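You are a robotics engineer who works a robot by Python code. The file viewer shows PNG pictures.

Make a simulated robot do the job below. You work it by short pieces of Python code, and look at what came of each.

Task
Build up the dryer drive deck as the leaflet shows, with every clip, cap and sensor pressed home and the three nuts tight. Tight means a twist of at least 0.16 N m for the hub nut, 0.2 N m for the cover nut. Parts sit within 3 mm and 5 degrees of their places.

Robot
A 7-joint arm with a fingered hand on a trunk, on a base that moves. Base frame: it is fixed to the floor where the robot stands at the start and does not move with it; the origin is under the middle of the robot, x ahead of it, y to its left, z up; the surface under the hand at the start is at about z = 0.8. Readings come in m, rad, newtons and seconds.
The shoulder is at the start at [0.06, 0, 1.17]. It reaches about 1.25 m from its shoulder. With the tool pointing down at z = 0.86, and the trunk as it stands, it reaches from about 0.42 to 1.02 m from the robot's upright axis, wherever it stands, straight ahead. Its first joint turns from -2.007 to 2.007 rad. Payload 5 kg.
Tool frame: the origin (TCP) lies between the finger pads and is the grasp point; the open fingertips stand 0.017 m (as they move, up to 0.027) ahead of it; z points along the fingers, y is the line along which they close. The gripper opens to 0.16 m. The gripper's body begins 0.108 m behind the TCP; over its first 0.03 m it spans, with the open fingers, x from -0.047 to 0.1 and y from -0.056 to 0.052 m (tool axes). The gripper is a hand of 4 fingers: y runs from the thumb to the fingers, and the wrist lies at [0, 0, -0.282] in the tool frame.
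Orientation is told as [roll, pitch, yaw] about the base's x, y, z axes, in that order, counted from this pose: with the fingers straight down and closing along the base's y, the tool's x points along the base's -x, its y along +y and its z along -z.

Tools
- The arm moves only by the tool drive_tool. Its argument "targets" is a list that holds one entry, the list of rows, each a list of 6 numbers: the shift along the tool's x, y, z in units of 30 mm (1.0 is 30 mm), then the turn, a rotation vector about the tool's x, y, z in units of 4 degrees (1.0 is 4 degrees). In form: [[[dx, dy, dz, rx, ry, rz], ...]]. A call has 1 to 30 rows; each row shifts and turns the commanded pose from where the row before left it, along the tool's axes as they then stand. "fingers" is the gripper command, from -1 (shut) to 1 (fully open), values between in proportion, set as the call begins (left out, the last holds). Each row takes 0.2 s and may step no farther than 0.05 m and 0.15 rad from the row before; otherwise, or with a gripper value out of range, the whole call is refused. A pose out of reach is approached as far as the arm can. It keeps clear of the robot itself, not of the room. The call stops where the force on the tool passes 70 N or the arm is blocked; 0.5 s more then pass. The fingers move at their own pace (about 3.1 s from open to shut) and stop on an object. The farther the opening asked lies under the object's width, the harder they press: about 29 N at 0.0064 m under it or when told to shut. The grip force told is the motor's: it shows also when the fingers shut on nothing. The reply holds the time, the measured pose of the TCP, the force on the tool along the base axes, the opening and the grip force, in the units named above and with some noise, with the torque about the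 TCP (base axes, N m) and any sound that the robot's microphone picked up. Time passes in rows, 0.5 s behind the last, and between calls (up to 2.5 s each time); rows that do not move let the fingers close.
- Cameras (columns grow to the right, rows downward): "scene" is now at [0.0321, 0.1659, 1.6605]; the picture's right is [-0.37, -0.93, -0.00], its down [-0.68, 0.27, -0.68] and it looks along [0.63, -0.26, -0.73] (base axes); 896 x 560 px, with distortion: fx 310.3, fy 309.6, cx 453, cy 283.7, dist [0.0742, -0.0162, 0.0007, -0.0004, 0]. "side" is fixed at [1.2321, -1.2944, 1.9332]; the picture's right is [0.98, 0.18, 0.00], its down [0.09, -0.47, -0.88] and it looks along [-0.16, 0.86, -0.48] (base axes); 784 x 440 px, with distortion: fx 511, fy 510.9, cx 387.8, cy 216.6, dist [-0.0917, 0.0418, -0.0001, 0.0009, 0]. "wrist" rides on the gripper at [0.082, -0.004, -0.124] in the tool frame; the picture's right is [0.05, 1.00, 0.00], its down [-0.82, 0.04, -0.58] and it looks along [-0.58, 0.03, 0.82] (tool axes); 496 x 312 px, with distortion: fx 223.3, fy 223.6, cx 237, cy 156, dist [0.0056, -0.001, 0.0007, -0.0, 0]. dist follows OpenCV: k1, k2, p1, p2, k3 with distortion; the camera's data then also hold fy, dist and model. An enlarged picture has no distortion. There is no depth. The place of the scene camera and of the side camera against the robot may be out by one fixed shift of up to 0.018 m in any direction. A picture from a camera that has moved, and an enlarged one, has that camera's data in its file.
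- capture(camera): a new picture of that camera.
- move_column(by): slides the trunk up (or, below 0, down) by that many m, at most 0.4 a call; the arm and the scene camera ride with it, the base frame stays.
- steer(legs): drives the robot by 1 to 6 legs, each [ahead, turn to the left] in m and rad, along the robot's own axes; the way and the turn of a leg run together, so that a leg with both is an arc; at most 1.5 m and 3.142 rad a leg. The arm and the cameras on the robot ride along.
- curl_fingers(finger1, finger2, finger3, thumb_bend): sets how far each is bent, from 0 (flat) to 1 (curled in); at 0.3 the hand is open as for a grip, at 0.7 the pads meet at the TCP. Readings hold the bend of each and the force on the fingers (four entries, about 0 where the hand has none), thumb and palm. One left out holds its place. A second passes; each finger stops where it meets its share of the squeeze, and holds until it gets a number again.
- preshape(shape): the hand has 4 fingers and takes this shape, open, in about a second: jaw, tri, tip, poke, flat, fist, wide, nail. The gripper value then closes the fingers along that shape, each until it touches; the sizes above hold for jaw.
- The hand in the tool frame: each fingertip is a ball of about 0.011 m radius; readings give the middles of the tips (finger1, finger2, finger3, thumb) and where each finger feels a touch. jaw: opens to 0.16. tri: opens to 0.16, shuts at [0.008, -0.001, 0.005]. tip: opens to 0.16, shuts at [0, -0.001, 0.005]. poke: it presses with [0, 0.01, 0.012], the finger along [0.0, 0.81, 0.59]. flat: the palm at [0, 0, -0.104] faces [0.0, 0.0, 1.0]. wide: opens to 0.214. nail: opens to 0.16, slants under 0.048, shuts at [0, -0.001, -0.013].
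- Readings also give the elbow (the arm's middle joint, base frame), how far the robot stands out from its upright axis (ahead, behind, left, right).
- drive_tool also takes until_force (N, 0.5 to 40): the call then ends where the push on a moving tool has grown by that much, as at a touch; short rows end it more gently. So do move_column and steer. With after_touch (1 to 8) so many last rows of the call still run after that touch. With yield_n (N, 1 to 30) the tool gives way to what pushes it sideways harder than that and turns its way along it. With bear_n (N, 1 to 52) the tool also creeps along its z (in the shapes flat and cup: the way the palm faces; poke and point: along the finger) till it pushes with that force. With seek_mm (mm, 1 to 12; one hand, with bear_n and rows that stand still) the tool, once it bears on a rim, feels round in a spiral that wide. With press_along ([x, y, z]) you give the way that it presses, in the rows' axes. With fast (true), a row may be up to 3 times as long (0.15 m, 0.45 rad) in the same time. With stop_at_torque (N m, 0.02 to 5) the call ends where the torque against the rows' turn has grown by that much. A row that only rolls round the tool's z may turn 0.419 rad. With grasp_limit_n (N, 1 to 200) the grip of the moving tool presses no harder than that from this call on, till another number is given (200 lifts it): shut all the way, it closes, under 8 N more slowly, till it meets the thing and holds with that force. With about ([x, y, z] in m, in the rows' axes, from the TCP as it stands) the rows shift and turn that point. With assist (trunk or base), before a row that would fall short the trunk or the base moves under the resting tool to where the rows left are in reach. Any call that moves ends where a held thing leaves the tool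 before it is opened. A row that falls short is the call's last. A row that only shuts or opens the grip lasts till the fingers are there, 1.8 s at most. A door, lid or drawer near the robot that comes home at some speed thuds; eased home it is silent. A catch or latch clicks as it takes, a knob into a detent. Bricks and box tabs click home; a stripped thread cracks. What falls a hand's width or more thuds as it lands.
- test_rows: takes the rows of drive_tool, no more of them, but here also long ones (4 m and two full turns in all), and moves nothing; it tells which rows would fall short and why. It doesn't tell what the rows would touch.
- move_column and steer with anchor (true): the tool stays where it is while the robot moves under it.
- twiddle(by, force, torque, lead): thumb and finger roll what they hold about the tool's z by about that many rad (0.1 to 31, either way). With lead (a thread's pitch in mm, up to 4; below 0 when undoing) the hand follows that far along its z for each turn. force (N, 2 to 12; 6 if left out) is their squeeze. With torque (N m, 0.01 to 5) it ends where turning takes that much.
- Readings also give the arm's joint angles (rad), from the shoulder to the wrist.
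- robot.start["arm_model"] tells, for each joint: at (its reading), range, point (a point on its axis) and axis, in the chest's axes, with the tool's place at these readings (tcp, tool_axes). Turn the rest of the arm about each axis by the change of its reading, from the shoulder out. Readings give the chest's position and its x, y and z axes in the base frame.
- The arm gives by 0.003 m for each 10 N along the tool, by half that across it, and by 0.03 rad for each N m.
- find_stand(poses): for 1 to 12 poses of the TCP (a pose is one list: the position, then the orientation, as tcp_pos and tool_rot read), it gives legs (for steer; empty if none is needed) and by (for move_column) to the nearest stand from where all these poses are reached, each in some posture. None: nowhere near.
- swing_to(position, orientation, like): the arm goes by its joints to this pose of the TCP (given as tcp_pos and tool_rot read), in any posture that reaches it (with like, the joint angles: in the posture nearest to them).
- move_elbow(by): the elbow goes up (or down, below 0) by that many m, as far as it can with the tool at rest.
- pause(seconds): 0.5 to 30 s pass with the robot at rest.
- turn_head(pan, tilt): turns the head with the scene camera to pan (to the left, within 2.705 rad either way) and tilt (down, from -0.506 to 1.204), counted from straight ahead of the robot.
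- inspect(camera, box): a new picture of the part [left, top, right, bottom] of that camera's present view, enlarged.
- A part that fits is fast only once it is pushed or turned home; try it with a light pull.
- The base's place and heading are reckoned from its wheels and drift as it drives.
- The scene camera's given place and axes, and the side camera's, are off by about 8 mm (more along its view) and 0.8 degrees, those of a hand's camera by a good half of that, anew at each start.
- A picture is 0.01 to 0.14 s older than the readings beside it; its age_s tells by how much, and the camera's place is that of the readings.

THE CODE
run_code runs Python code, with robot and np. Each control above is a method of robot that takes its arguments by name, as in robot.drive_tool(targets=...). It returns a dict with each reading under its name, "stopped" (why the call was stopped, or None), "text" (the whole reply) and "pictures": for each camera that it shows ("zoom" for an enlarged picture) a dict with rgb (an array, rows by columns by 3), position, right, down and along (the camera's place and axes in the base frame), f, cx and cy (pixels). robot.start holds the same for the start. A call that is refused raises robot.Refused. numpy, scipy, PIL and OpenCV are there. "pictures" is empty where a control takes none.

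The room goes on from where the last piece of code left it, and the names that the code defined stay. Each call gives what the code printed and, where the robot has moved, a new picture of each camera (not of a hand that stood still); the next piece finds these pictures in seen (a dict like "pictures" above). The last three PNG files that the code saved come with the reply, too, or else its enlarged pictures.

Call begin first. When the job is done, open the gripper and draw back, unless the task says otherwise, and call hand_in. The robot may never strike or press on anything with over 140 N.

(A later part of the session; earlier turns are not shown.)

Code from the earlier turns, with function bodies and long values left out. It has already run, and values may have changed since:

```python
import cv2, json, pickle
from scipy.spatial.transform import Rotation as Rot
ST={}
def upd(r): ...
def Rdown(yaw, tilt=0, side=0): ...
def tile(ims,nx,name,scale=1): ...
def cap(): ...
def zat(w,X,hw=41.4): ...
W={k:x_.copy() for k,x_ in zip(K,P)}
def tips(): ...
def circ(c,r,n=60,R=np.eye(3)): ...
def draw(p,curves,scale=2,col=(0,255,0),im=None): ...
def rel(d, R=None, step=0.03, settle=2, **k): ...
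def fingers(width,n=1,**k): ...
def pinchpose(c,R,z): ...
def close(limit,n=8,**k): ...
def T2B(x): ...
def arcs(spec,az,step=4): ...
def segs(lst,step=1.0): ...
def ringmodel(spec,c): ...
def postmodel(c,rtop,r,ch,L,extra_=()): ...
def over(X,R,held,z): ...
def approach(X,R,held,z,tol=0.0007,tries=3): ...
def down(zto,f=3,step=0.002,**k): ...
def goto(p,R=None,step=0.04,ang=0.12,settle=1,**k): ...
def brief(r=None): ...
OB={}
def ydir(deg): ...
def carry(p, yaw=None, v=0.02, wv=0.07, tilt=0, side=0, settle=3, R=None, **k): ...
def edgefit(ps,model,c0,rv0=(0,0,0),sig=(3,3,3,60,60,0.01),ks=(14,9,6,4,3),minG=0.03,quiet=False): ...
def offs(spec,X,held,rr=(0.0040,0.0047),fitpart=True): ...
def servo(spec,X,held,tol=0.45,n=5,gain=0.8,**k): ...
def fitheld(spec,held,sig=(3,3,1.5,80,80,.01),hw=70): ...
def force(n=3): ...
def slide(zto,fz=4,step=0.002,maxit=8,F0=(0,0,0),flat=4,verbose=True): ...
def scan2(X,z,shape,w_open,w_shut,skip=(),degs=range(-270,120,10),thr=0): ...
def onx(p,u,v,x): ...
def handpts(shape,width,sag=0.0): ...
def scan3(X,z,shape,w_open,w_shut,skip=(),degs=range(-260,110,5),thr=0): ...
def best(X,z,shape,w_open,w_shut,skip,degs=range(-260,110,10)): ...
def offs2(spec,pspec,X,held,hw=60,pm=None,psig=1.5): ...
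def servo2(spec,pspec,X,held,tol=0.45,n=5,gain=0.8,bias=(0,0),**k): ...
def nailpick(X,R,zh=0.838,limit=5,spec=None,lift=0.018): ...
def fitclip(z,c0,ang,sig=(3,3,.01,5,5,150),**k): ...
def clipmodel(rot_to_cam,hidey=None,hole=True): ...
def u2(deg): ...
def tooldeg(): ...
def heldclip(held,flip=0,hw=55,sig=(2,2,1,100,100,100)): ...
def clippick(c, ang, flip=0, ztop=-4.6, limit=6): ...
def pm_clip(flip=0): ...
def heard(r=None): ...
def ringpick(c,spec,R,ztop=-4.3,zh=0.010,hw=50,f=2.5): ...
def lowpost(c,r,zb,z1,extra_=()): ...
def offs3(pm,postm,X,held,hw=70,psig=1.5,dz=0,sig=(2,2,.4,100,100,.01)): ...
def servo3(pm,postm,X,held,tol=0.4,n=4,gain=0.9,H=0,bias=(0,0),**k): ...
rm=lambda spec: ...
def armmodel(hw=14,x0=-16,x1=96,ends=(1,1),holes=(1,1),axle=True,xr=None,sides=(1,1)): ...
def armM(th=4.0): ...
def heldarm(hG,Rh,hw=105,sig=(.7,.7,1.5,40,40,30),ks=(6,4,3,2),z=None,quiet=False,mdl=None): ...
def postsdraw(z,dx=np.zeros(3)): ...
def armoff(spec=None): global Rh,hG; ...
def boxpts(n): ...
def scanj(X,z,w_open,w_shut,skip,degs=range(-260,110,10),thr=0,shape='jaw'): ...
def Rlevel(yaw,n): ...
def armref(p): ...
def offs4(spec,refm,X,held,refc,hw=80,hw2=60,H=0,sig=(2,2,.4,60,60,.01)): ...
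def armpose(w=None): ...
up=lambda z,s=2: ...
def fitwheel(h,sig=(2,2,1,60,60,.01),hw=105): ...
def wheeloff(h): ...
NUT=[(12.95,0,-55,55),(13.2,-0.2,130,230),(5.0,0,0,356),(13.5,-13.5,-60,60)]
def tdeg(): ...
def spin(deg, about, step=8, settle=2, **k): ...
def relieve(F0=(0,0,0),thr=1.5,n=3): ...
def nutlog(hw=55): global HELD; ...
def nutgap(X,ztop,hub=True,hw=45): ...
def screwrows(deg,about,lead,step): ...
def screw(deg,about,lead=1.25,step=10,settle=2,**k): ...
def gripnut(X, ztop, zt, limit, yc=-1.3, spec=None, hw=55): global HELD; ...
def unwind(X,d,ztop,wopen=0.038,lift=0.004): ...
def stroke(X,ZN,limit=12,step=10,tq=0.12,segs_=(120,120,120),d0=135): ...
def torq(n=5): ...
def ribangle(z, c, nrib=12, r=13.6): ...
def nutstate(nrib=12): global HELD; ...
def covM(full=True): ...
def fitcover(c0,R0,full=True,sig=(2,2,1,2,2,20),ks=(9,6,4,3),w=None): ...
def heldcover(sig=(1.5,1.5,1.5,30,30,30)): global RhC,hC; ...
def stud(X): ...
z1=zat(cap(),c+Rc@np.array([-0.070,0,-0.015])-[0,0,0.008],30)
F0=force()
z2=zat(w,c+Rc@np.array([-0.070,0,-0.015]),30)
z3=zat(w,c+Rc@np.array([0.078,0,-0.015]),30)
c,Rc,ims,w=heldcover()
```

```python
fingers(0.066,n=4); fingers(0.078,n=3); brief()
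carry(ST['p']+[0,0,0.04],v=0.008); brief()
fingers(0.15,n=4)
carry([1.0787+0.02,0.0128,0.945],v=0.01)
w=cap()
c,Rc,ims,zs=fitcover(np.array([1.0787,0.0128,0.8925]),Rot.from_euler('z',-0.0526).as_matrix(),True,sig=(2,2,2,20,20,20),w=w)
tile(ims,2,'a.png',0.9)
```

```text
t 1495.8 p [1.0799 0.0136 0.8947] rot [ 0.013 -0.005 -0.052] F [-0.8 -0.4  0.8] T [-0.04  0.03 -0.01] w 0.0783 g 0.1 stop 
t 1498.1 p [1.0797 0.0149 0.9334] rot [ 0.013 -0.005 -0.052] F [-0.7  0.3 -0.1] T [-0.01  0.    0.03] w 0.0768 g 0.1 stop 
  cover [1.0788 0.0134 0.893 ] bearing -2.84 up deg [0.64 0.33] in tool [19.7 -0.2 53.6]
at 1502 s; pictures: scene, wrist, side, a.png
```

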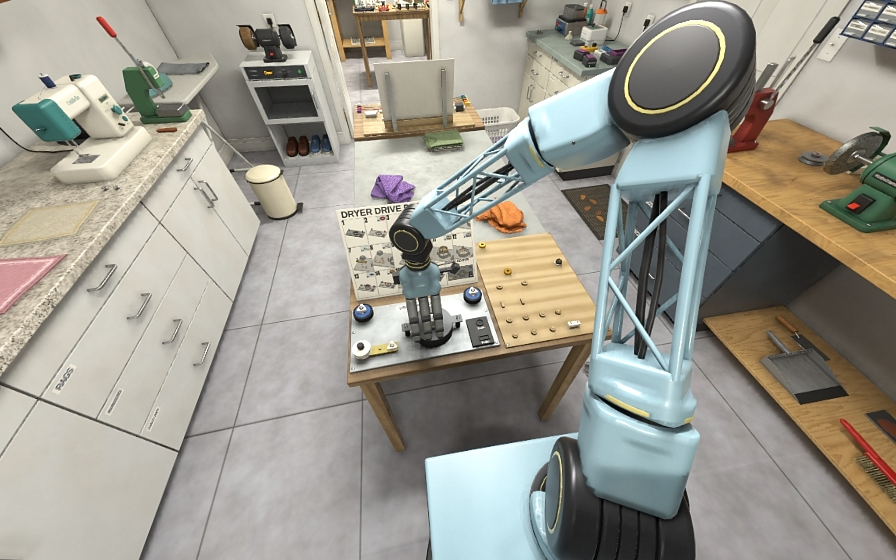

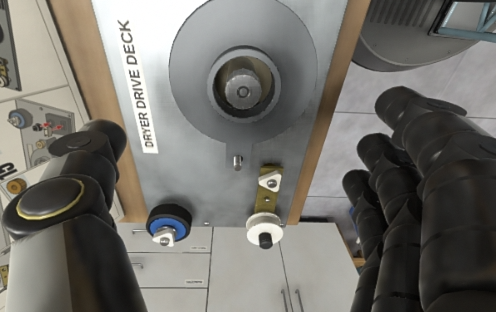

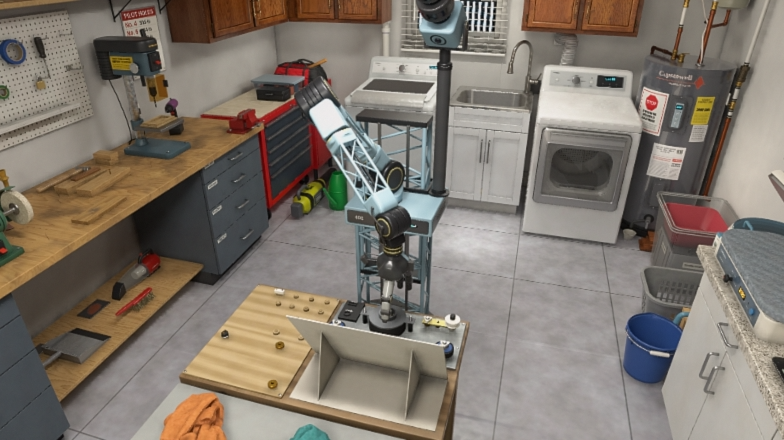

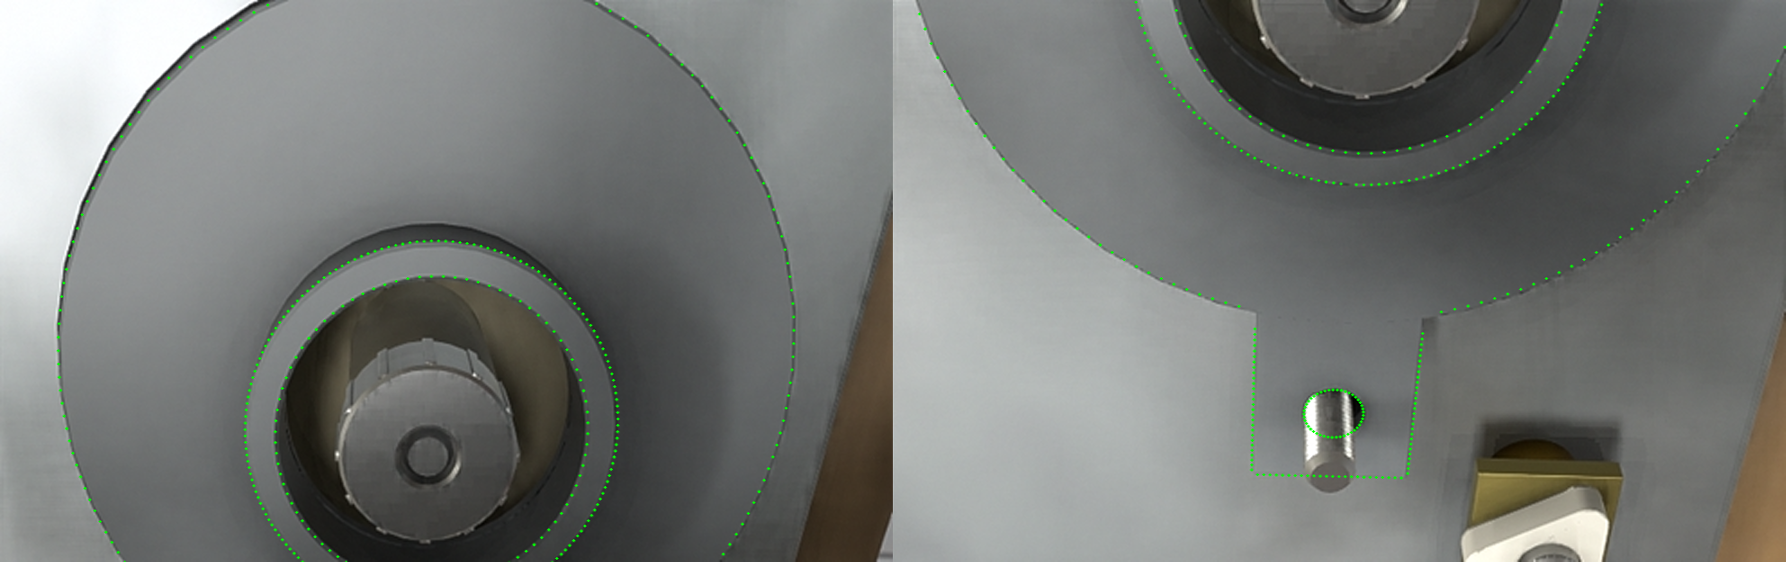

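```python
S=W['shaft'][:2]
OB['covPl']=('c',S,0.060,0.878); OB['covRing']=('c',S,0.029,0.893); OB['covE']=('b',S,(0.091,0.013,-0.0526),0.878)
a=robot.inspect(camera='scene',box=[385,295,485,357])['pictures']['zoom']['rgb']
b=robot.inspect(camera='side',box=[345,295,425,340])['pictures']['zoom']['rgb']
tile([a,b],2,'a.png',1)
print(NUT)
```

```text
[(12.95, 0, -55, 55), (13.2, -0.2, 130, 230), (5.0, 0, 0, 356), (13.5, -13.5, -60, 60)]
at 1502 s; pictures: a.png
```

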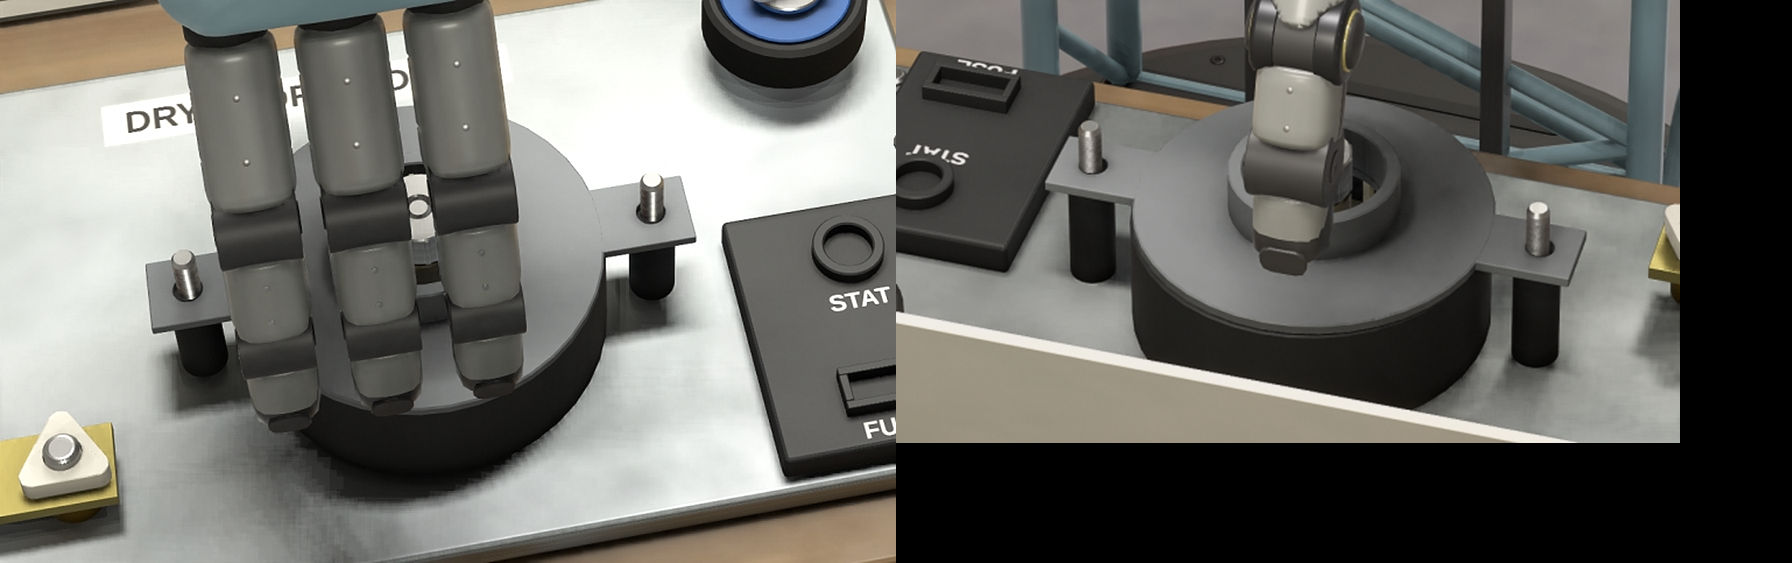

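```python
print('nut1'); scan3(W['nut1'],W['nut1'][2]-0.0046,'nail',0.048,0.0375,skip=('nut1',),degs=range(40,150,5))
print('nut2'); scan3(W['nut2'],W['nut2'][2]-0.0046,'nail',0.048,0.0375,skip=('nut2',),degs=range(40,150,5))
for s in ('studL','studR'):
    print(s,'nail'); scan3(W[s],0.892-0.0046,'nail',0.046,0.0375,skip=(s,),degs=range(-200,160,10))
    print(s,'tip'); scan3(W[s],0.892-0.0015,'tip',0.036,0.027,skip=(s,),degs=range(-200,160,5))
```

```text
nut1
[(40, 9.1, 'pedR1', 0), (45, 7.1, 'blkA', 3), (50, 5.8, 'blkA', 3), (55, 8.4, 'pedR1', 0), (60, 9.6, 'pedR1', 0), (65, 11.7, 'pedR1', 0), (70, 7.6, 'blkB', 3), (75, 3.8, 'blkB', 3), (80, 4.2, 'blkB', 3), (85, 9.6, 'blkB', 3), (90, 18.2, 'blkB', 3), (95, 10.6, 'blkB', 2), (100, 4.5, 'blkB', 2), (105, 3.8, 'blkB', 2), (110, 6.8, 'blkB', 2), (115, 8.4, 'pedR2', 0), (120, 7.7, 'pedR2', 0), (125, 7.6, 'pedR2', 0), (130, 8.1, 'pedR2', 0), (135, 9.4, 'pedR2', 0), (140, 11.5, 'pedR2', 0), (145, 14.4, 'pedR2', 0)]
nut2
[(85, 7.3, 'leaf', 2), (90, 13.2, 'nut1', 3), (95, 13.1, 'nut1', 3), (100, 16.8, 'nut1', 3), (105, 22.3, 'leaf', 2), (110, 19.8, 'nut1', 2), (115, 14.4, 'nut1', 2), (120, 12.6, 'nut1', 2), (125, 14.9, 'nut1', 2), (130, 20.7, 'nut1', 2), (135, 21.0, 'leafbase', 1), (140, 19.8, 'leafbase', 1), (145, 18.8, 'leafbase', 1)]
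studL nail
[(-120, 7.6, 'covPl', 2), (-110, 15.1, 'covPl', 0), (-100, 16.0, 'covE', 0), (-90, 16.1, 'covE', 0), (-80, 15.7, 'covE', 0), (-70, 13.1, 'covPl', 1), (-60, 10.9, 'covPl', 1), (-50, 7.5, 'clL', 3), (-40, 10.2, 'covPl', 1), (-30, 4.8, 'covRing', 1), (-20, 1.3, 'covRing', 1), (10, 0.4, 'covRing', 1), (20, 3.0, 'covRing', 1), (40, 3.7, 'pul', 2), (50, 10.4, 'covPl', 1), (60, 12.1, 'covPl', 1), (70, 14.7, 'covPl', 1), (80, 16.1, 'covE', 0), (90, 16.2, 'covE', 0), (100, 15.8, 'covE', 0), (110, 12.0, 'covPl', 3), (120, 1.3, 'covPl', 3)]
studL tip
[(-115, 0.7, 'covE', 1), (-110, 1.3, 'covE', 1), (-105, 1.7, 'covE', 1), (-100, 2.0, 'covE', 1), (-95, 2.2, 'covE', 1), (-90, 2.1, 'covE', 1), (-85, 2.0, 'covE', 1), (-80, 1.6, 'covE', 1), (-75, 1.2, 'covE', 1), (-70, 0.5, 'covE', 1), (65, 0.6, 'covE', 1), (70, 1.2, 'covE', 1), (75, 1.6, 'covE', 1), (80, 1.9, 'covE', 1), (85, 2.0, 'covE', 1), (90, 2.0, 'covE', 1), (95, 1.8, 'covE', 1), (100, 1.5, 'covE', 1), (105, 1.0, 'covE', 1), (110, 0.4, 'covE', 1)]
studR nail
[(-200, 1.1, 'covRing', 1), (-170, 0.3, 'covRing', 1), (-130, 3.3, 'rolR', 2), (-90, 10.3, 'rolR', 2), (-80, 15.7, 'covE', 0), (-70, 11.9, 'covPl', 3), (-60, 1.2, 'covPl', 3), (60, 7.7, 'covPl', 2), (70, 15.0, 'covPl', 0), (80, 16.1, 'covE', 0), (90, 16.2, 'covE', 0), (100, 15.7, 'covE', 0), (110, 13.0, 'covPl', 1), (120, 10.9, 'covPl', 1), (130, 10.2, 'covPl', 1), (140, 10.2, 'covPl', 1), (150, 4.6, 'covRing', 1)]
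studR tip
[(-95, 2.2, 'covE', 1), (-90, 2.1, 'covE', 1), (-85, 2.0, 'covE', 1), (-80, 1.6, 'covE', 1), (-75, 1.1, 'covE', 1), (-70, 0.5, 'covE', 1), (65, 0.6, 'covE', 1), (70, 1.2, 'covE', 1), (75, 1.6, 'covE', 1), (80, 1.9, 'covE', 1), (85, 2.1, 'covE', 1), (90, 2.0, 'covE', 1), (95, 1.9, 'covE', 1), (100, 1.5, 'covE', 1), (105, 1.1, 'covE', 1), (110, 0.4, 'covE', 1)]
at 1502 s; pictures: none, as the robot has not moved
```

```python
R=Rdown(ydir(90))
carry([0.90,0.0128,0.965],ydir(90),v=0.035,settle=0)
upd(robot.preshape(shape='nail')); fingers(0.048,n=1,grasp_limit_n=6)
carry(pinchpose(W['nut1'],R,0.885),ydir(90),v=0.035); brief(); tips()
z=zat(cap(),W['nut1']-[0,0,0.006],41); c0=W['nut1']
c,Rp,ims=edgefit(z,ringmodel(NUT,c0),c0,sig=(2,2,.5,2,2,.01))
tile([cv2.resize(z['rgb'],None,fx=2,fy=2,interpolation=cv2.INTER_CUBIC),ims[0]],2,'a.png',0.9)
```

```text
t 1511.2 p [ 0.7713 -0.1594  0.8822] rot [ 0.006 -0.002  0.003] F [-0.2  0.6  0.1] T [ 0.02 -0.02  0.03] w 0.0487 g 0.0 stop 
nail w 0.0487 bend [0.01, 0.62, 0.02, 0.45] tips [[0.0299, 0.1251, -0.0155], [-0.0007, 0.0337, -0.0122], [-0.0295, 0.1238, -0.0157], [-0.0002, -0.0373, -0.0144]] ff [0.0, 0.1, 0.1, 0.0, 0.0, 0.0]
fit c [ 0.7702 -0.1607  0.8421] d [-0.1  -0.37 -0.3 ] rot deg [ 0. -0.  0.] inl 0.82
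at 1511 s; pictures: scene, wrist, side, a.png
```

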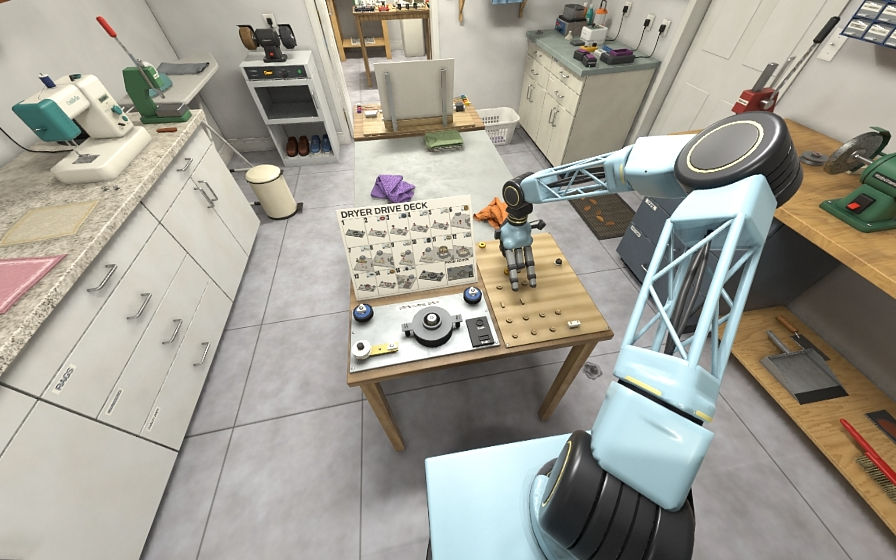

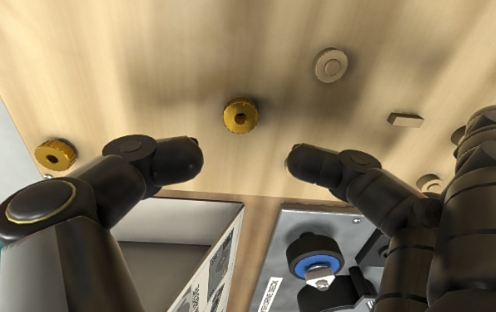

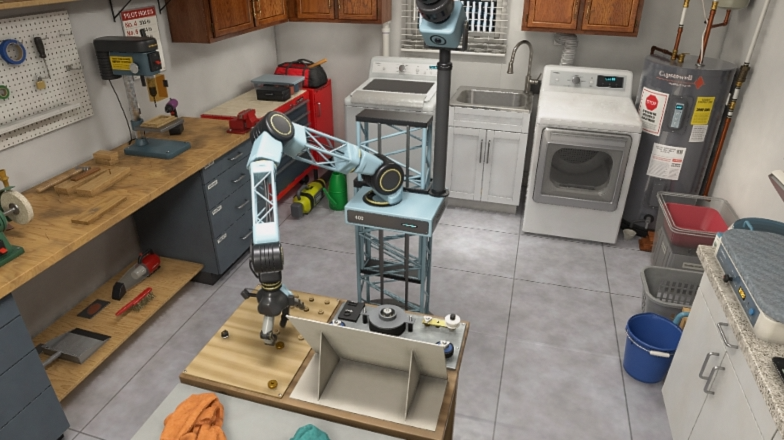

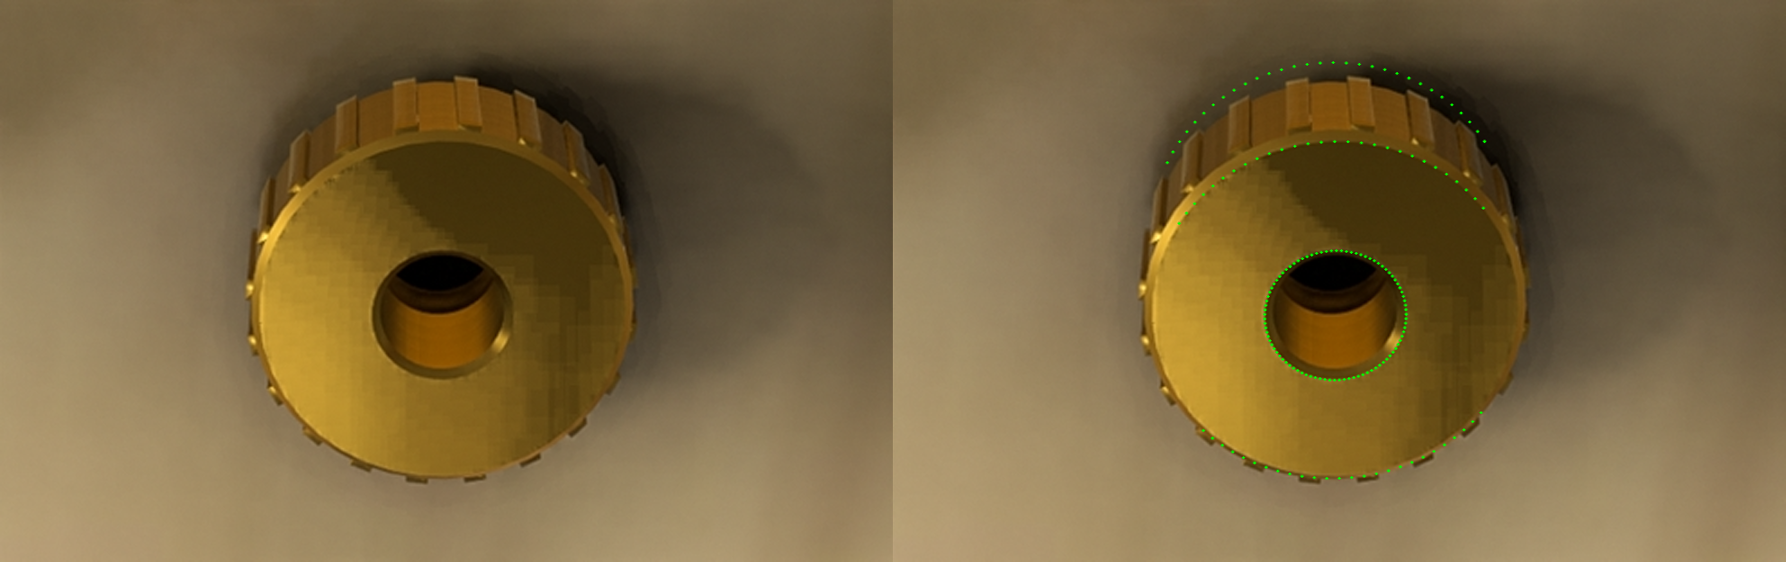

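```python
BN=[(12.95,0,-55,55),(13.3,-0.2,130,230),(5.0,0,0,356),(13.5,-9.6,-60,60)]
h,im=ringpick(c,BN,R,ztop=-4.8)
close(4,8); brief(); tips()
h,n,im1=fitheld(BN,h,sig=(2,2,1,60,60,.01),hw=50)
goto(ST['p']+[0,0,0.012],step=0.003,settle=1); close(6,3); 
h,n,im2=fitheld(BN,h,sig=(2,2,1,60,60,.01),hw=50); brief()
tile([im1,im2],2,'a.png',0.9)
```

```text
t 1515.7 p [ 0.7718 -0.1589  0.8377] rot [-0.001  0.    -0.005] F [-0.4 -0.3 -0.3] T [-0.03 -0.01  0.02] w 0.0487 g 0.1 stop 
[]
err [1.6 0.8]
fit c [ 0.7705 -0.1598  0.8419] d [ 0.42  0.65 -0.41] rot deg [-0.    0.03  0.  ] inl 0.74
held [ 1.24 -1.19 -3.72] normal [-0.0003 -0.0011 -1.    ]
   z by reading -4.1
fit c [ 0.77   -0.1601  0.8417] d [0.79 0.88 0.46] rot deg [-0.    0.02  0.  ] inl 0.74
held [-0.16 -0.31 -4.78] normal [-0.0005 -0.0012 -1.    ]
   z by reading -5.2
t 1520.5 p [ 0.7698 -0.1599  0.8374] rot [-0.001  0.    -0.005] F [0.5 0.4 2.7] T [0.03 0.01 0.01] w 0.0183 g 3.9 stop 
nail w 0.0183 bend [0.18, 0.72, 0.19, 0.54] tips [[0.03, 0.1062, -0.0011], [-0.0005, 0.0174, -0.0119], [-0.0305, 0.1045, -0.0019], [0.0, -0.0247, -0.014]] ff [0.0, 3.9, 0.3, 0.1, 3.1, 0.0]
fit c [ 0.7695 -0.1617  0.8421] d [-0.45 -1.72 -0.07] rot deg [-3.79  0.18  0.  ] inl 0.49
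held [ 0.28 -2.03 -4.71] normal [-0.0031  0.0652 -0.9979]
fit c [ 0.7703 -0.1627  0.8517] d [ 0.35 -0.57 -0.67] rot deg [-0.53  1.06  0.  ] inl 0.81
held [-0.07 -2.6  -4.04] normal [-0.0185  0.0083 -0.9998]
t 1522.5 p [ 0.7704 -0.1602  0.8474] rot [-0.001  0.    -0.005] F [-1.4  0.3 -0.3] T [-0.01 -0.06 -0.03] w 0.0167 g 6.5 stop
at 1523 s; pictures: scene, wrist, side, a.png
```

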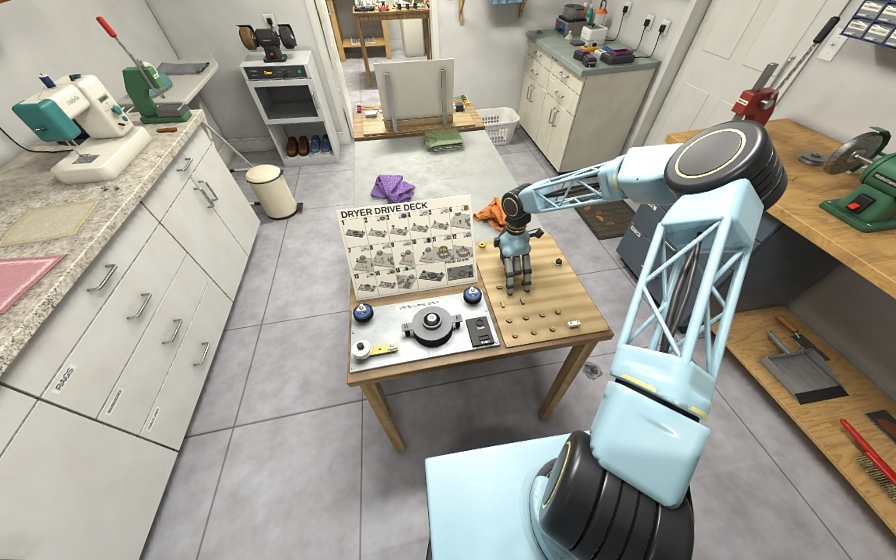

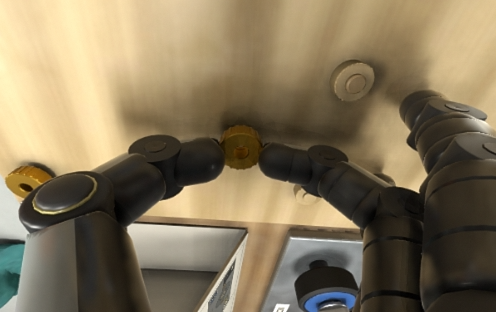

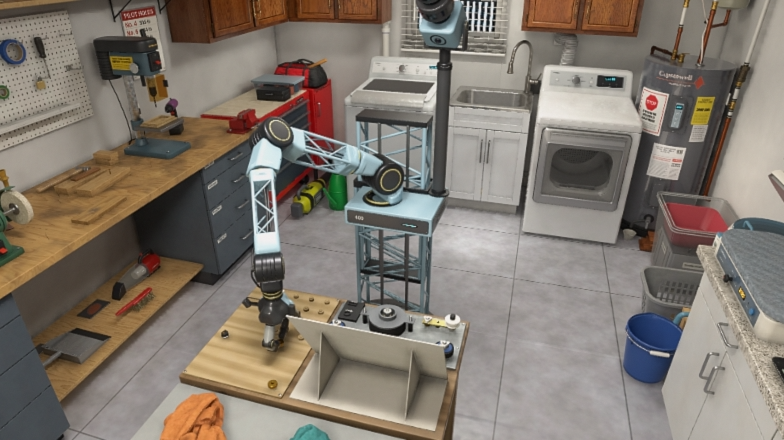

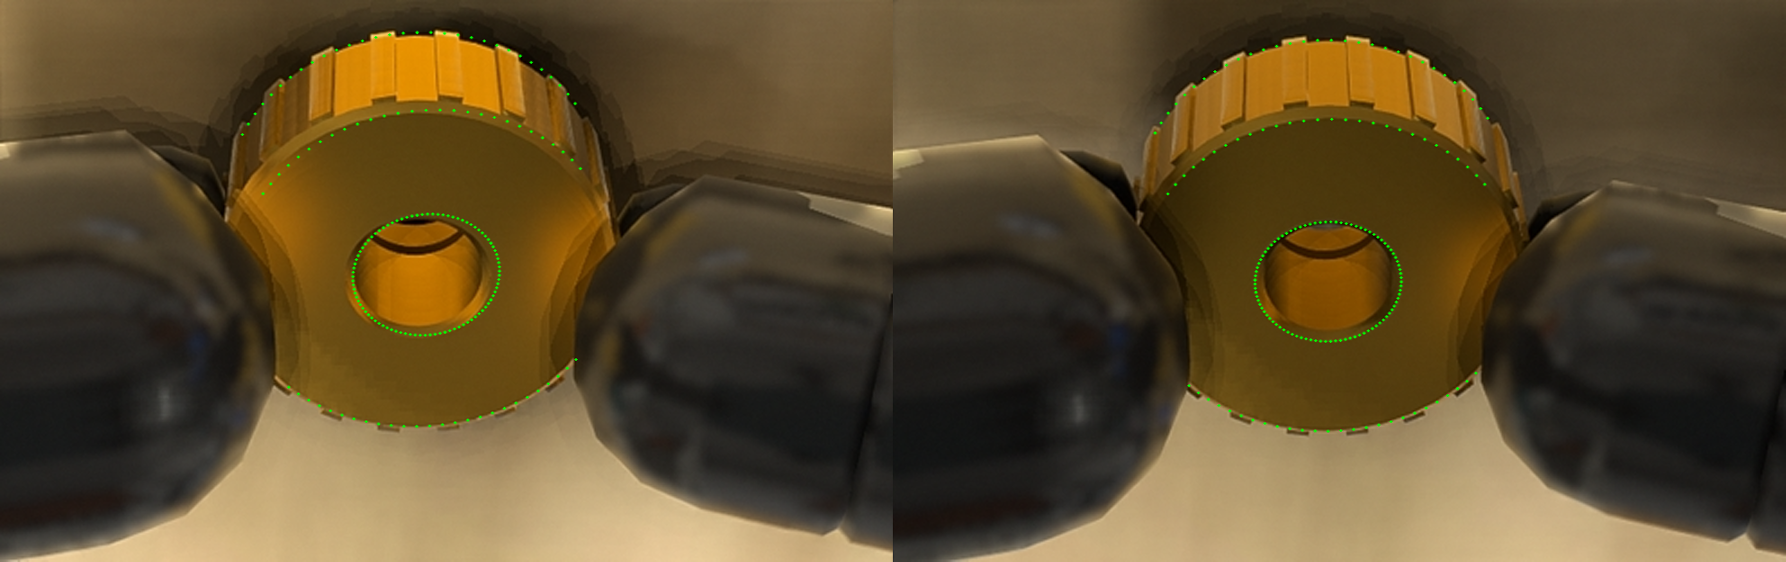

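```python
OB.pop('nut1',None)
carry([0.7704,-0.1602,0.935],v=0.015,settle=0)
carry([0.83,0.02,0.94],v=0.02,settle=0)
X=W['studL']
carry(over(X,R,h,0.935),v=0.025); 
h,n,im2=fitheld(BN,h,sig=(2,2,1,60,60,.01),hw=50)
approach(X,R,h,0.921)
w=cap(); z=zat(w,T2B(h)*0.5+0.5*(X-[0,0,0.008]),60); brief()
im=draw(z,[circ(X,0.003),circ(X-[0,0,0.0157],0.004),circ(T2B(h),0.005)])
tile([im2,im],2,'a.png',0.9)
```

```text
fit c [1.1554 0.0096 0.9389] d [ 0.12 -0.06 -0.3 ] rot deg [-0.22  0.58 -0.  ] inl 0.83
held [-0.19 -2.66 -3.74] normal [-0.0101  0.0024 -0.9999]
approach err mm [1.7 0.  0.1]
t 1536.2 p [1.1582 0.0114 0.9211] rot [-0.003 -0.001  0.003] F [ 0.7 -0.4 -0.7] T [-0.02  0.    0.02] w 0.0166 g 6.5 stop
at 1536 s; pictures: scene, wrist, side, a.png
```

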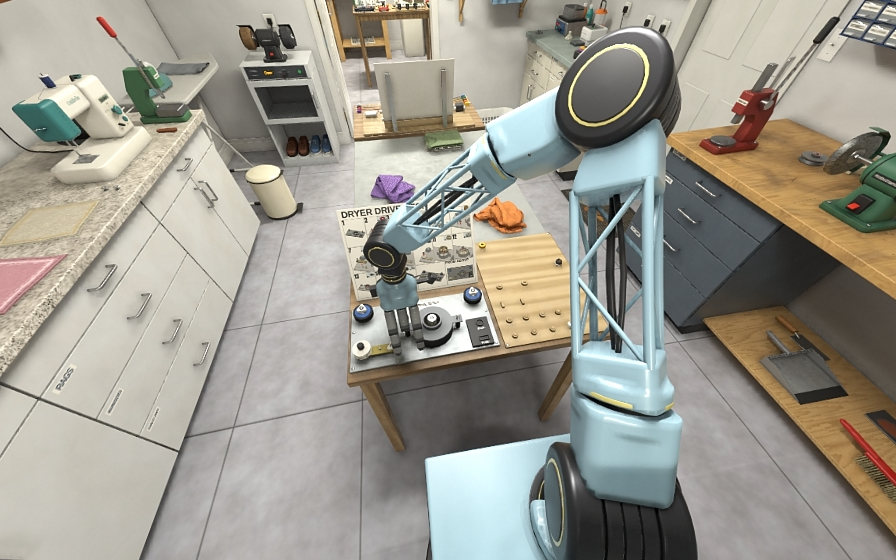

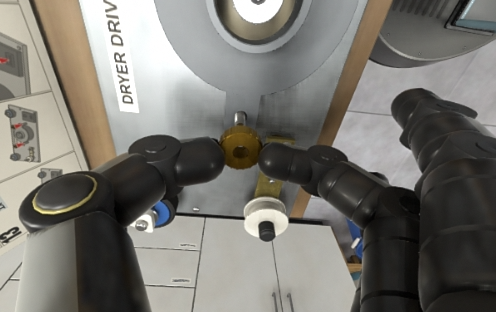

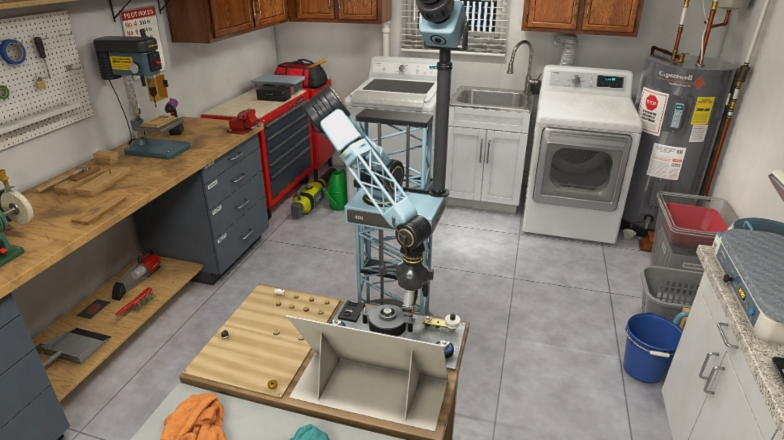

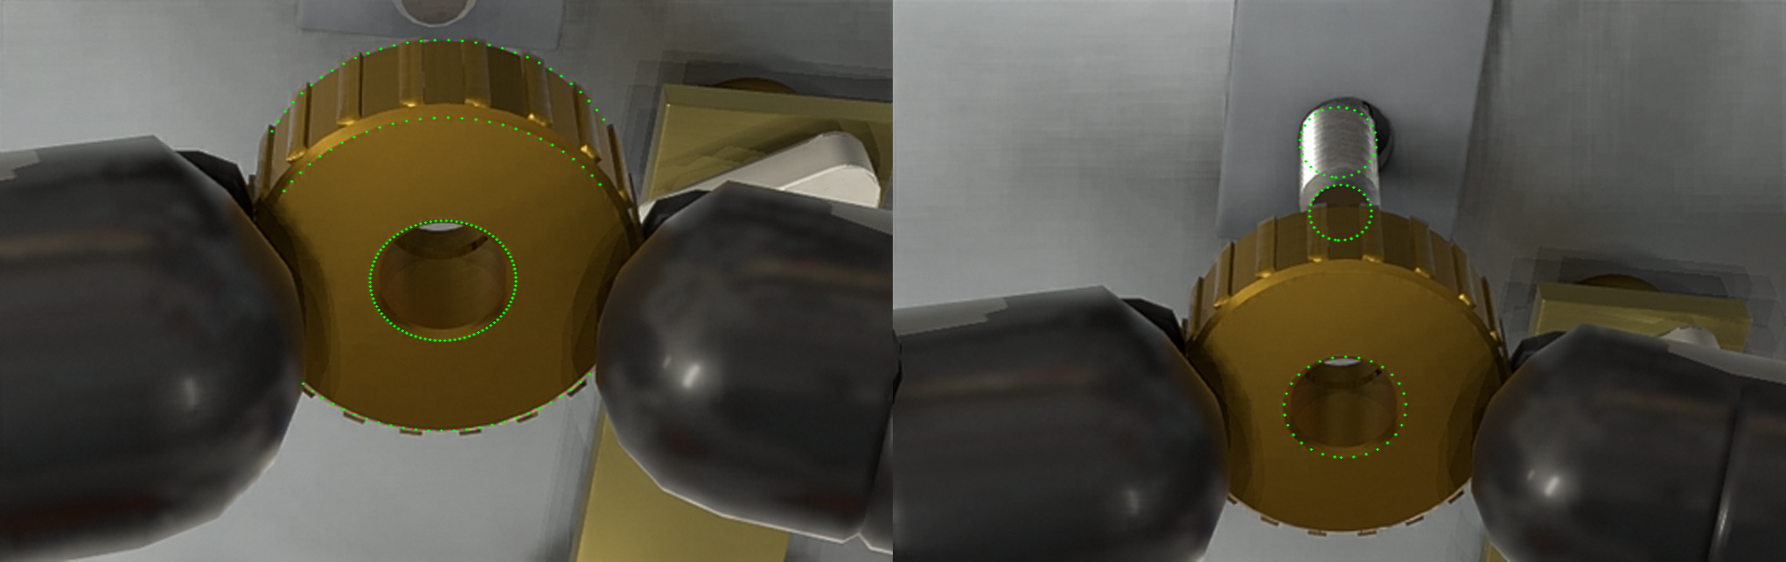

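```python
Rd=Rot.from_euler('z',-0.0526).as_matrix()
def covref(sgn):
    # edges of the cover near one ear, relative to the hole centre at the height of the stud top
    a0=0 if sgn>0 else 180
    P,T=arcs([(60,-15.7,a0+16,a0+50,-78*sgn,0),(60,-15.7,a0-50,a0-16,-78*sgn,0)],0,1.5)
    P2,T2=segs([((-15*sgn,q*13,-15.7),(2*sgn,q*13,-15.7)) for q in(-1,1)],1.0)
    return np.vstack([P,P2])@Rd.T,np.vstack([T,T2])@Rd.T
rel([-0.0014,0,0.004],settle=3)
w=cap(); z=zat(w,X-[0,0,0.008],35)
cs,_,i1=edgefit(z,postmodel(X,2.9,4,1.2,12),X,sig=(1.5,1.5,.01,.01,.01,.01),ks=(8,6,4,3))
z2=zat(w,X+[-0.02,0,-0.0157],70)
cr,_,i2=edgefit(z2,covref(1),X,sig=(1.5,1.5,.01,.01,.01,.01),ks=(8,6,4,3))
dref=cs-cr; print('stud - ref',dref*1e3)
tile([i1[0],i2[0]],2,'a.png',0.9)
```

```text
fit c [1.1563 0.0086 0.8937] d [-0.38 -0.11 -0.  ] rot deg [-0. -0.  0.] inl 0.71
fit c [1.1572 0.0093 0.8937] d [ 0.48  0.62 -0.  ] rot deg [ 0. -0. -0.] inl 0.72
stud - ref [-0.8532 -0.7272  0.    ]
at 1537 s; pictures: scene, wrist, side, a.png
```

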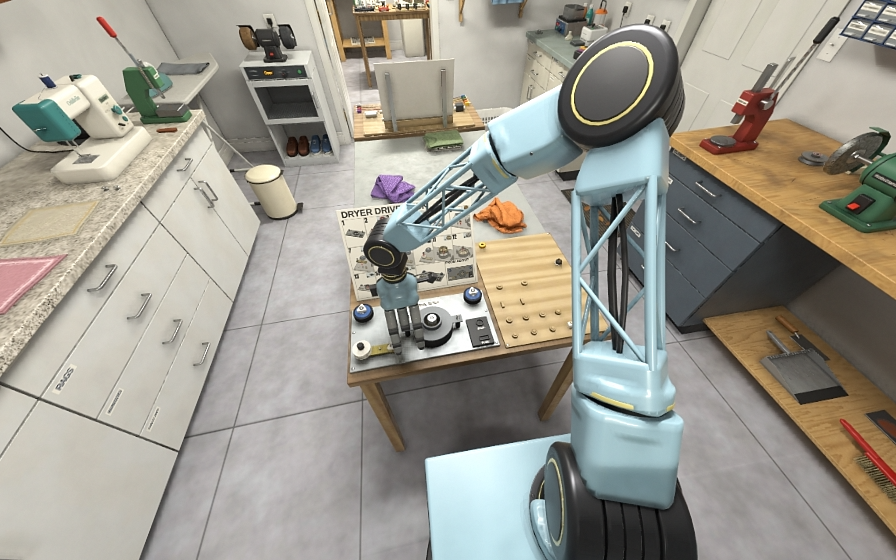

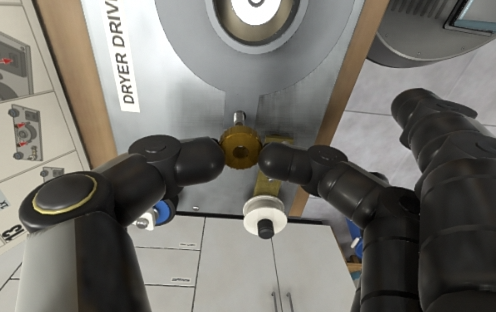

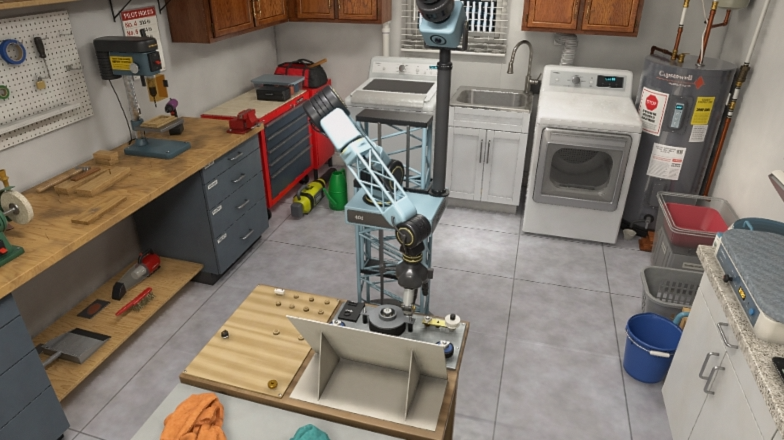

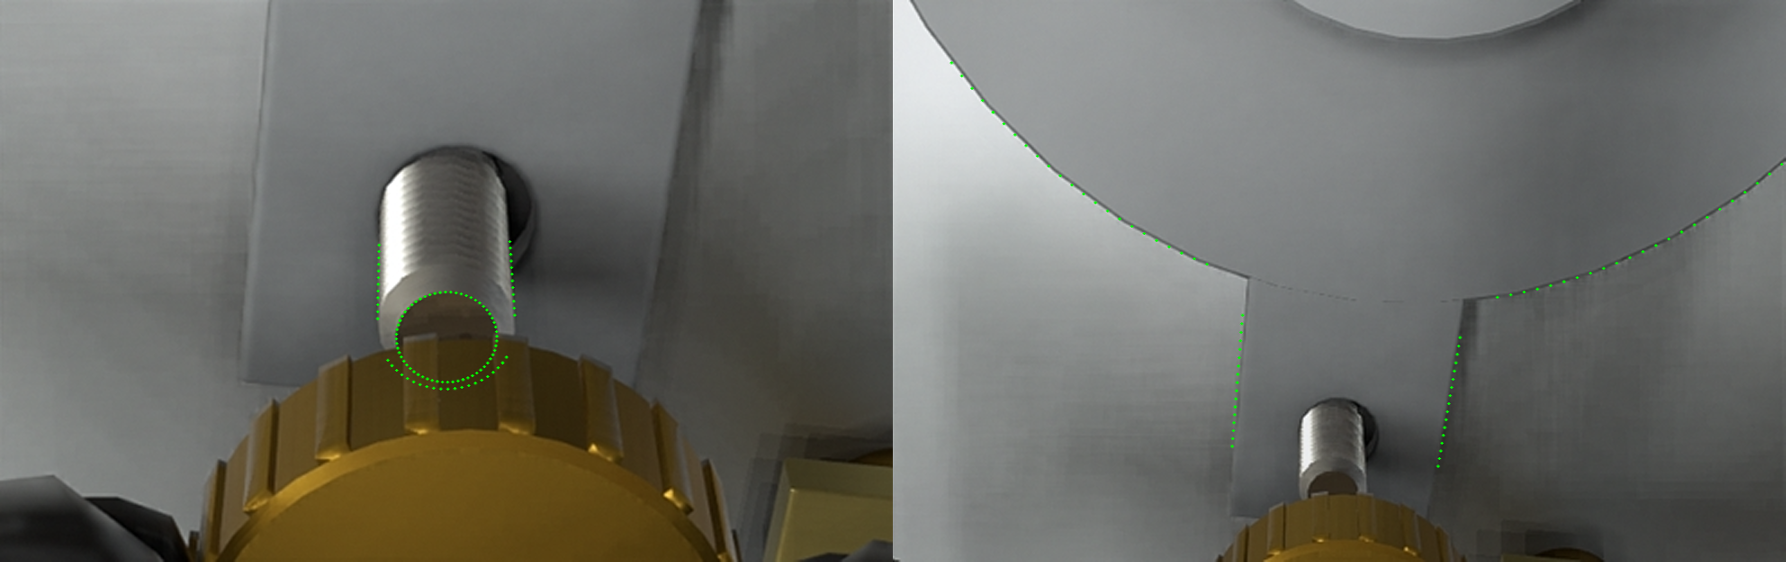

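```python
def nutservo(X,sgn,dref,h,n=4,tol=0.45):
    for i in range(n):
        dB,a,b=offs4(BN,covref(sgn),X,h,X+[-0.02*sgn,0,-0.0157],hw=50,hw2=70,H=13); d=dB[:2]+dref[:2]*1e3
        if np.hypot(*d)<tol: break
        if i<n-1: rel([d[0]*0.8e-3,d[1]*0.8e-3,0],settle=3)
    print('left',np.round(d,2)); return a,b
goto([ST['p'][0],ST['p'][1],0.9075],step=0.004,settle=3)
a,b=nutservo(X,1,dref,h)
F0=force(); print(F0)
r=down(0.888,f=2.5,step=0.001); print(force()-F0)
HELD=h.copy(); NUT0=NUT; NUT=BN
im=nutlog()
tile([a,im],2,'a.png',0.9)
```

```text
off base [ 1.15  0.15 -5.86] part [-0.2 -2.7 -3.7] up [0.009 0.007] ref [0.4 0.7] z 0.9087
  off base [ 1.09  0.09 -5.87] part [-0.2 -2.7 -3.7] up [0.008 0.007] ref [0.5 0.7] z 0.9087
  off base [ 1.12  1.22 -5.26] part [-0.2 -2.7 -3.7] up [0.009 0.007] ref [0.4 1. ] z 0.908
  off base [ 0.66  0.4  -4.63] part [-0.2 -2.7 -3.7] up [0.009 0.007] ref [0.3 0.6] z 0.9075
left [-0.2  -0.32]
[ 0.1 -0.2 -0.2]
t 1546.5 p [1.1586 0.0108 0.8919] rot [-0.003 -0.001  0.003] F [-0.5  0.5  0.7] T [ 0.03 -0.01  0.  ] w 0.0164 g 5.9 stop stopped in row 19: the force on the tool changed by as much as was asked; the commanded po
[-1.3  0.8  1.2]
d 90.2 nut [1.1578 0.0084 0.8946] held [ 0.3 -2.4 -2.6] F [-1.2, 0.6, 1.0] T [-0.02, 0.0, -0.01] g 6.0  []
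at 1547 s; pictures: scene, wrist, side, a.png
```

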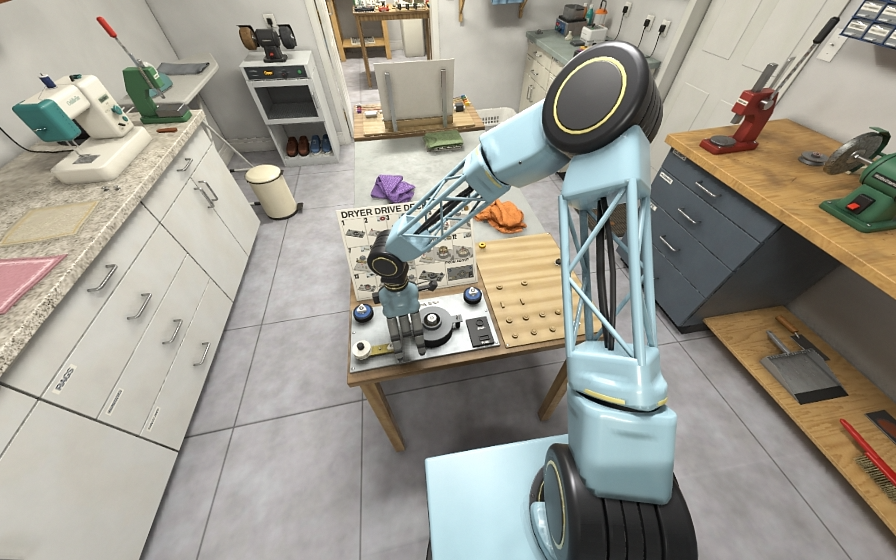

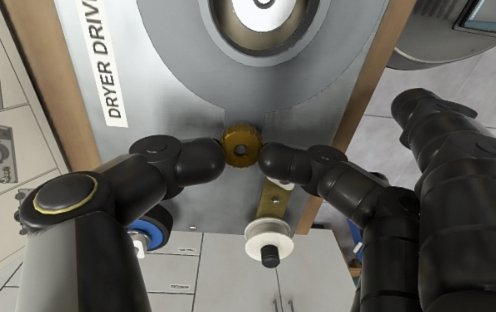

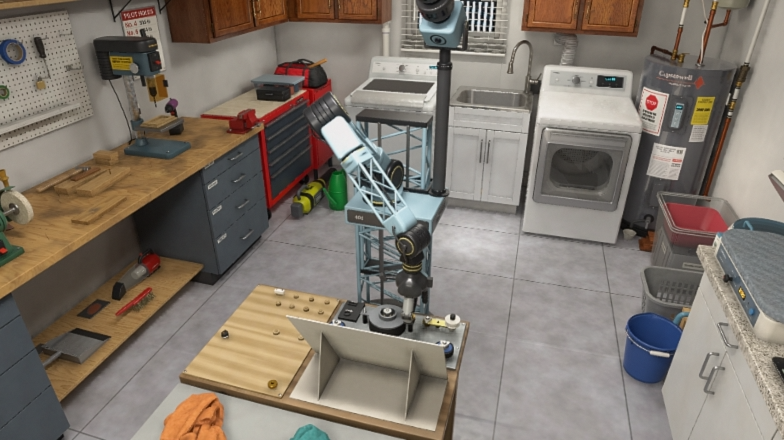

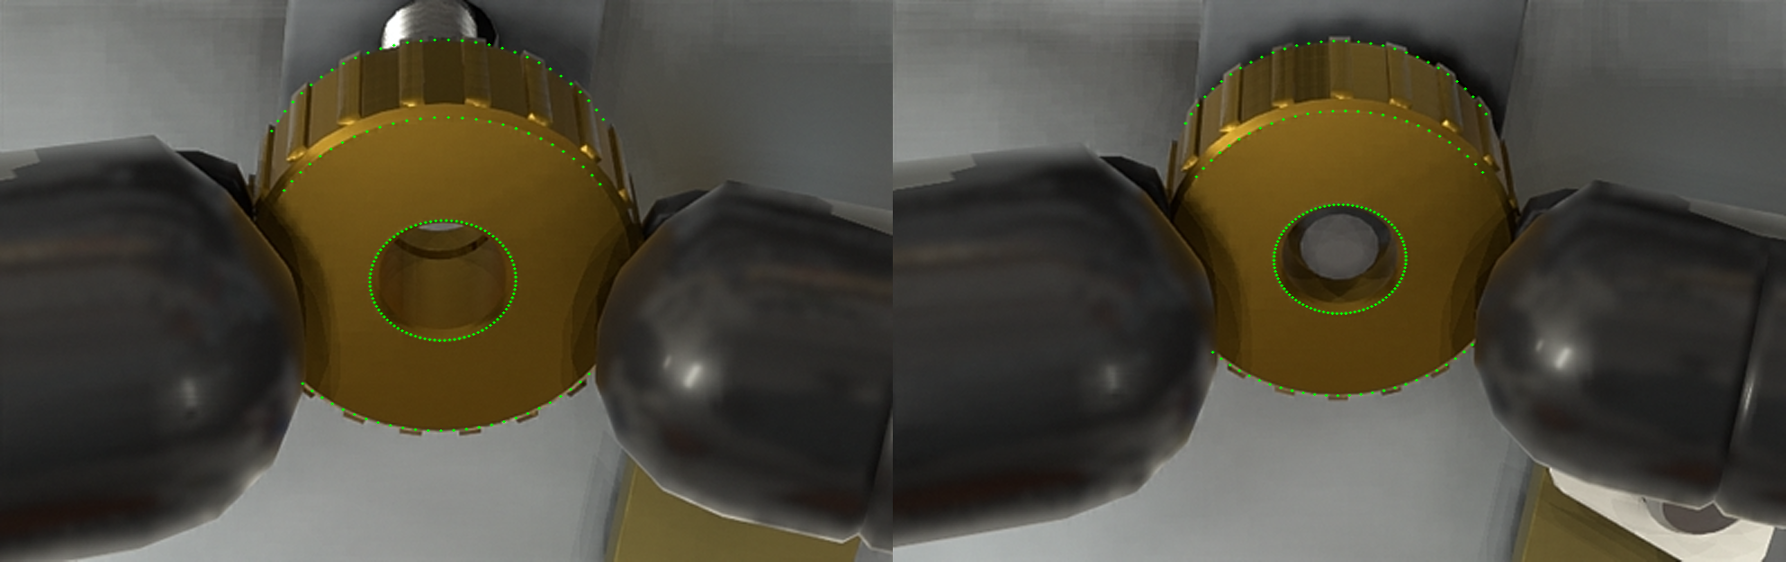

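```python
rel([-0.0006,0,-0.0003],settle=2)
im0=nutlog()
r=screw(30,[HELD[0],HELD[1],0],step=5,stop_at_torque=0.08); im1=nutlog(); print(torq(4))
fingers(0.03,4); c,im2,z=nutgap(X,0.895,hw=45)
tile([im1,im2],2,'a.png',0.9)
```

```text
d 90.2 nut [1.158  0.0084 0.8944] held [ 0.1 -2.4 -2.3] F [-1.0, 0.2, -0.1] T [-0.01, -0.03, -0.01] g 6.4  []
d 60.1 nut [1.1564 0.0099 0.8935] held [ 0.5 -1.7 -2.2] F [2.5, 0.6, 0.4] T [0.0, 0.01, 0.01] g 6.4  []
(array([-0.02  ,  0.005 ,  0.0225]), array([ 1.875, -0.575,  0.5  ]))
nut [1.1569 0.0084 0.8955] tilt [-0.6 -0.2] in tool [-0.3 -2.9 -2.7]
at 1553 s; pictures: scene, wrist, side, a.png
```

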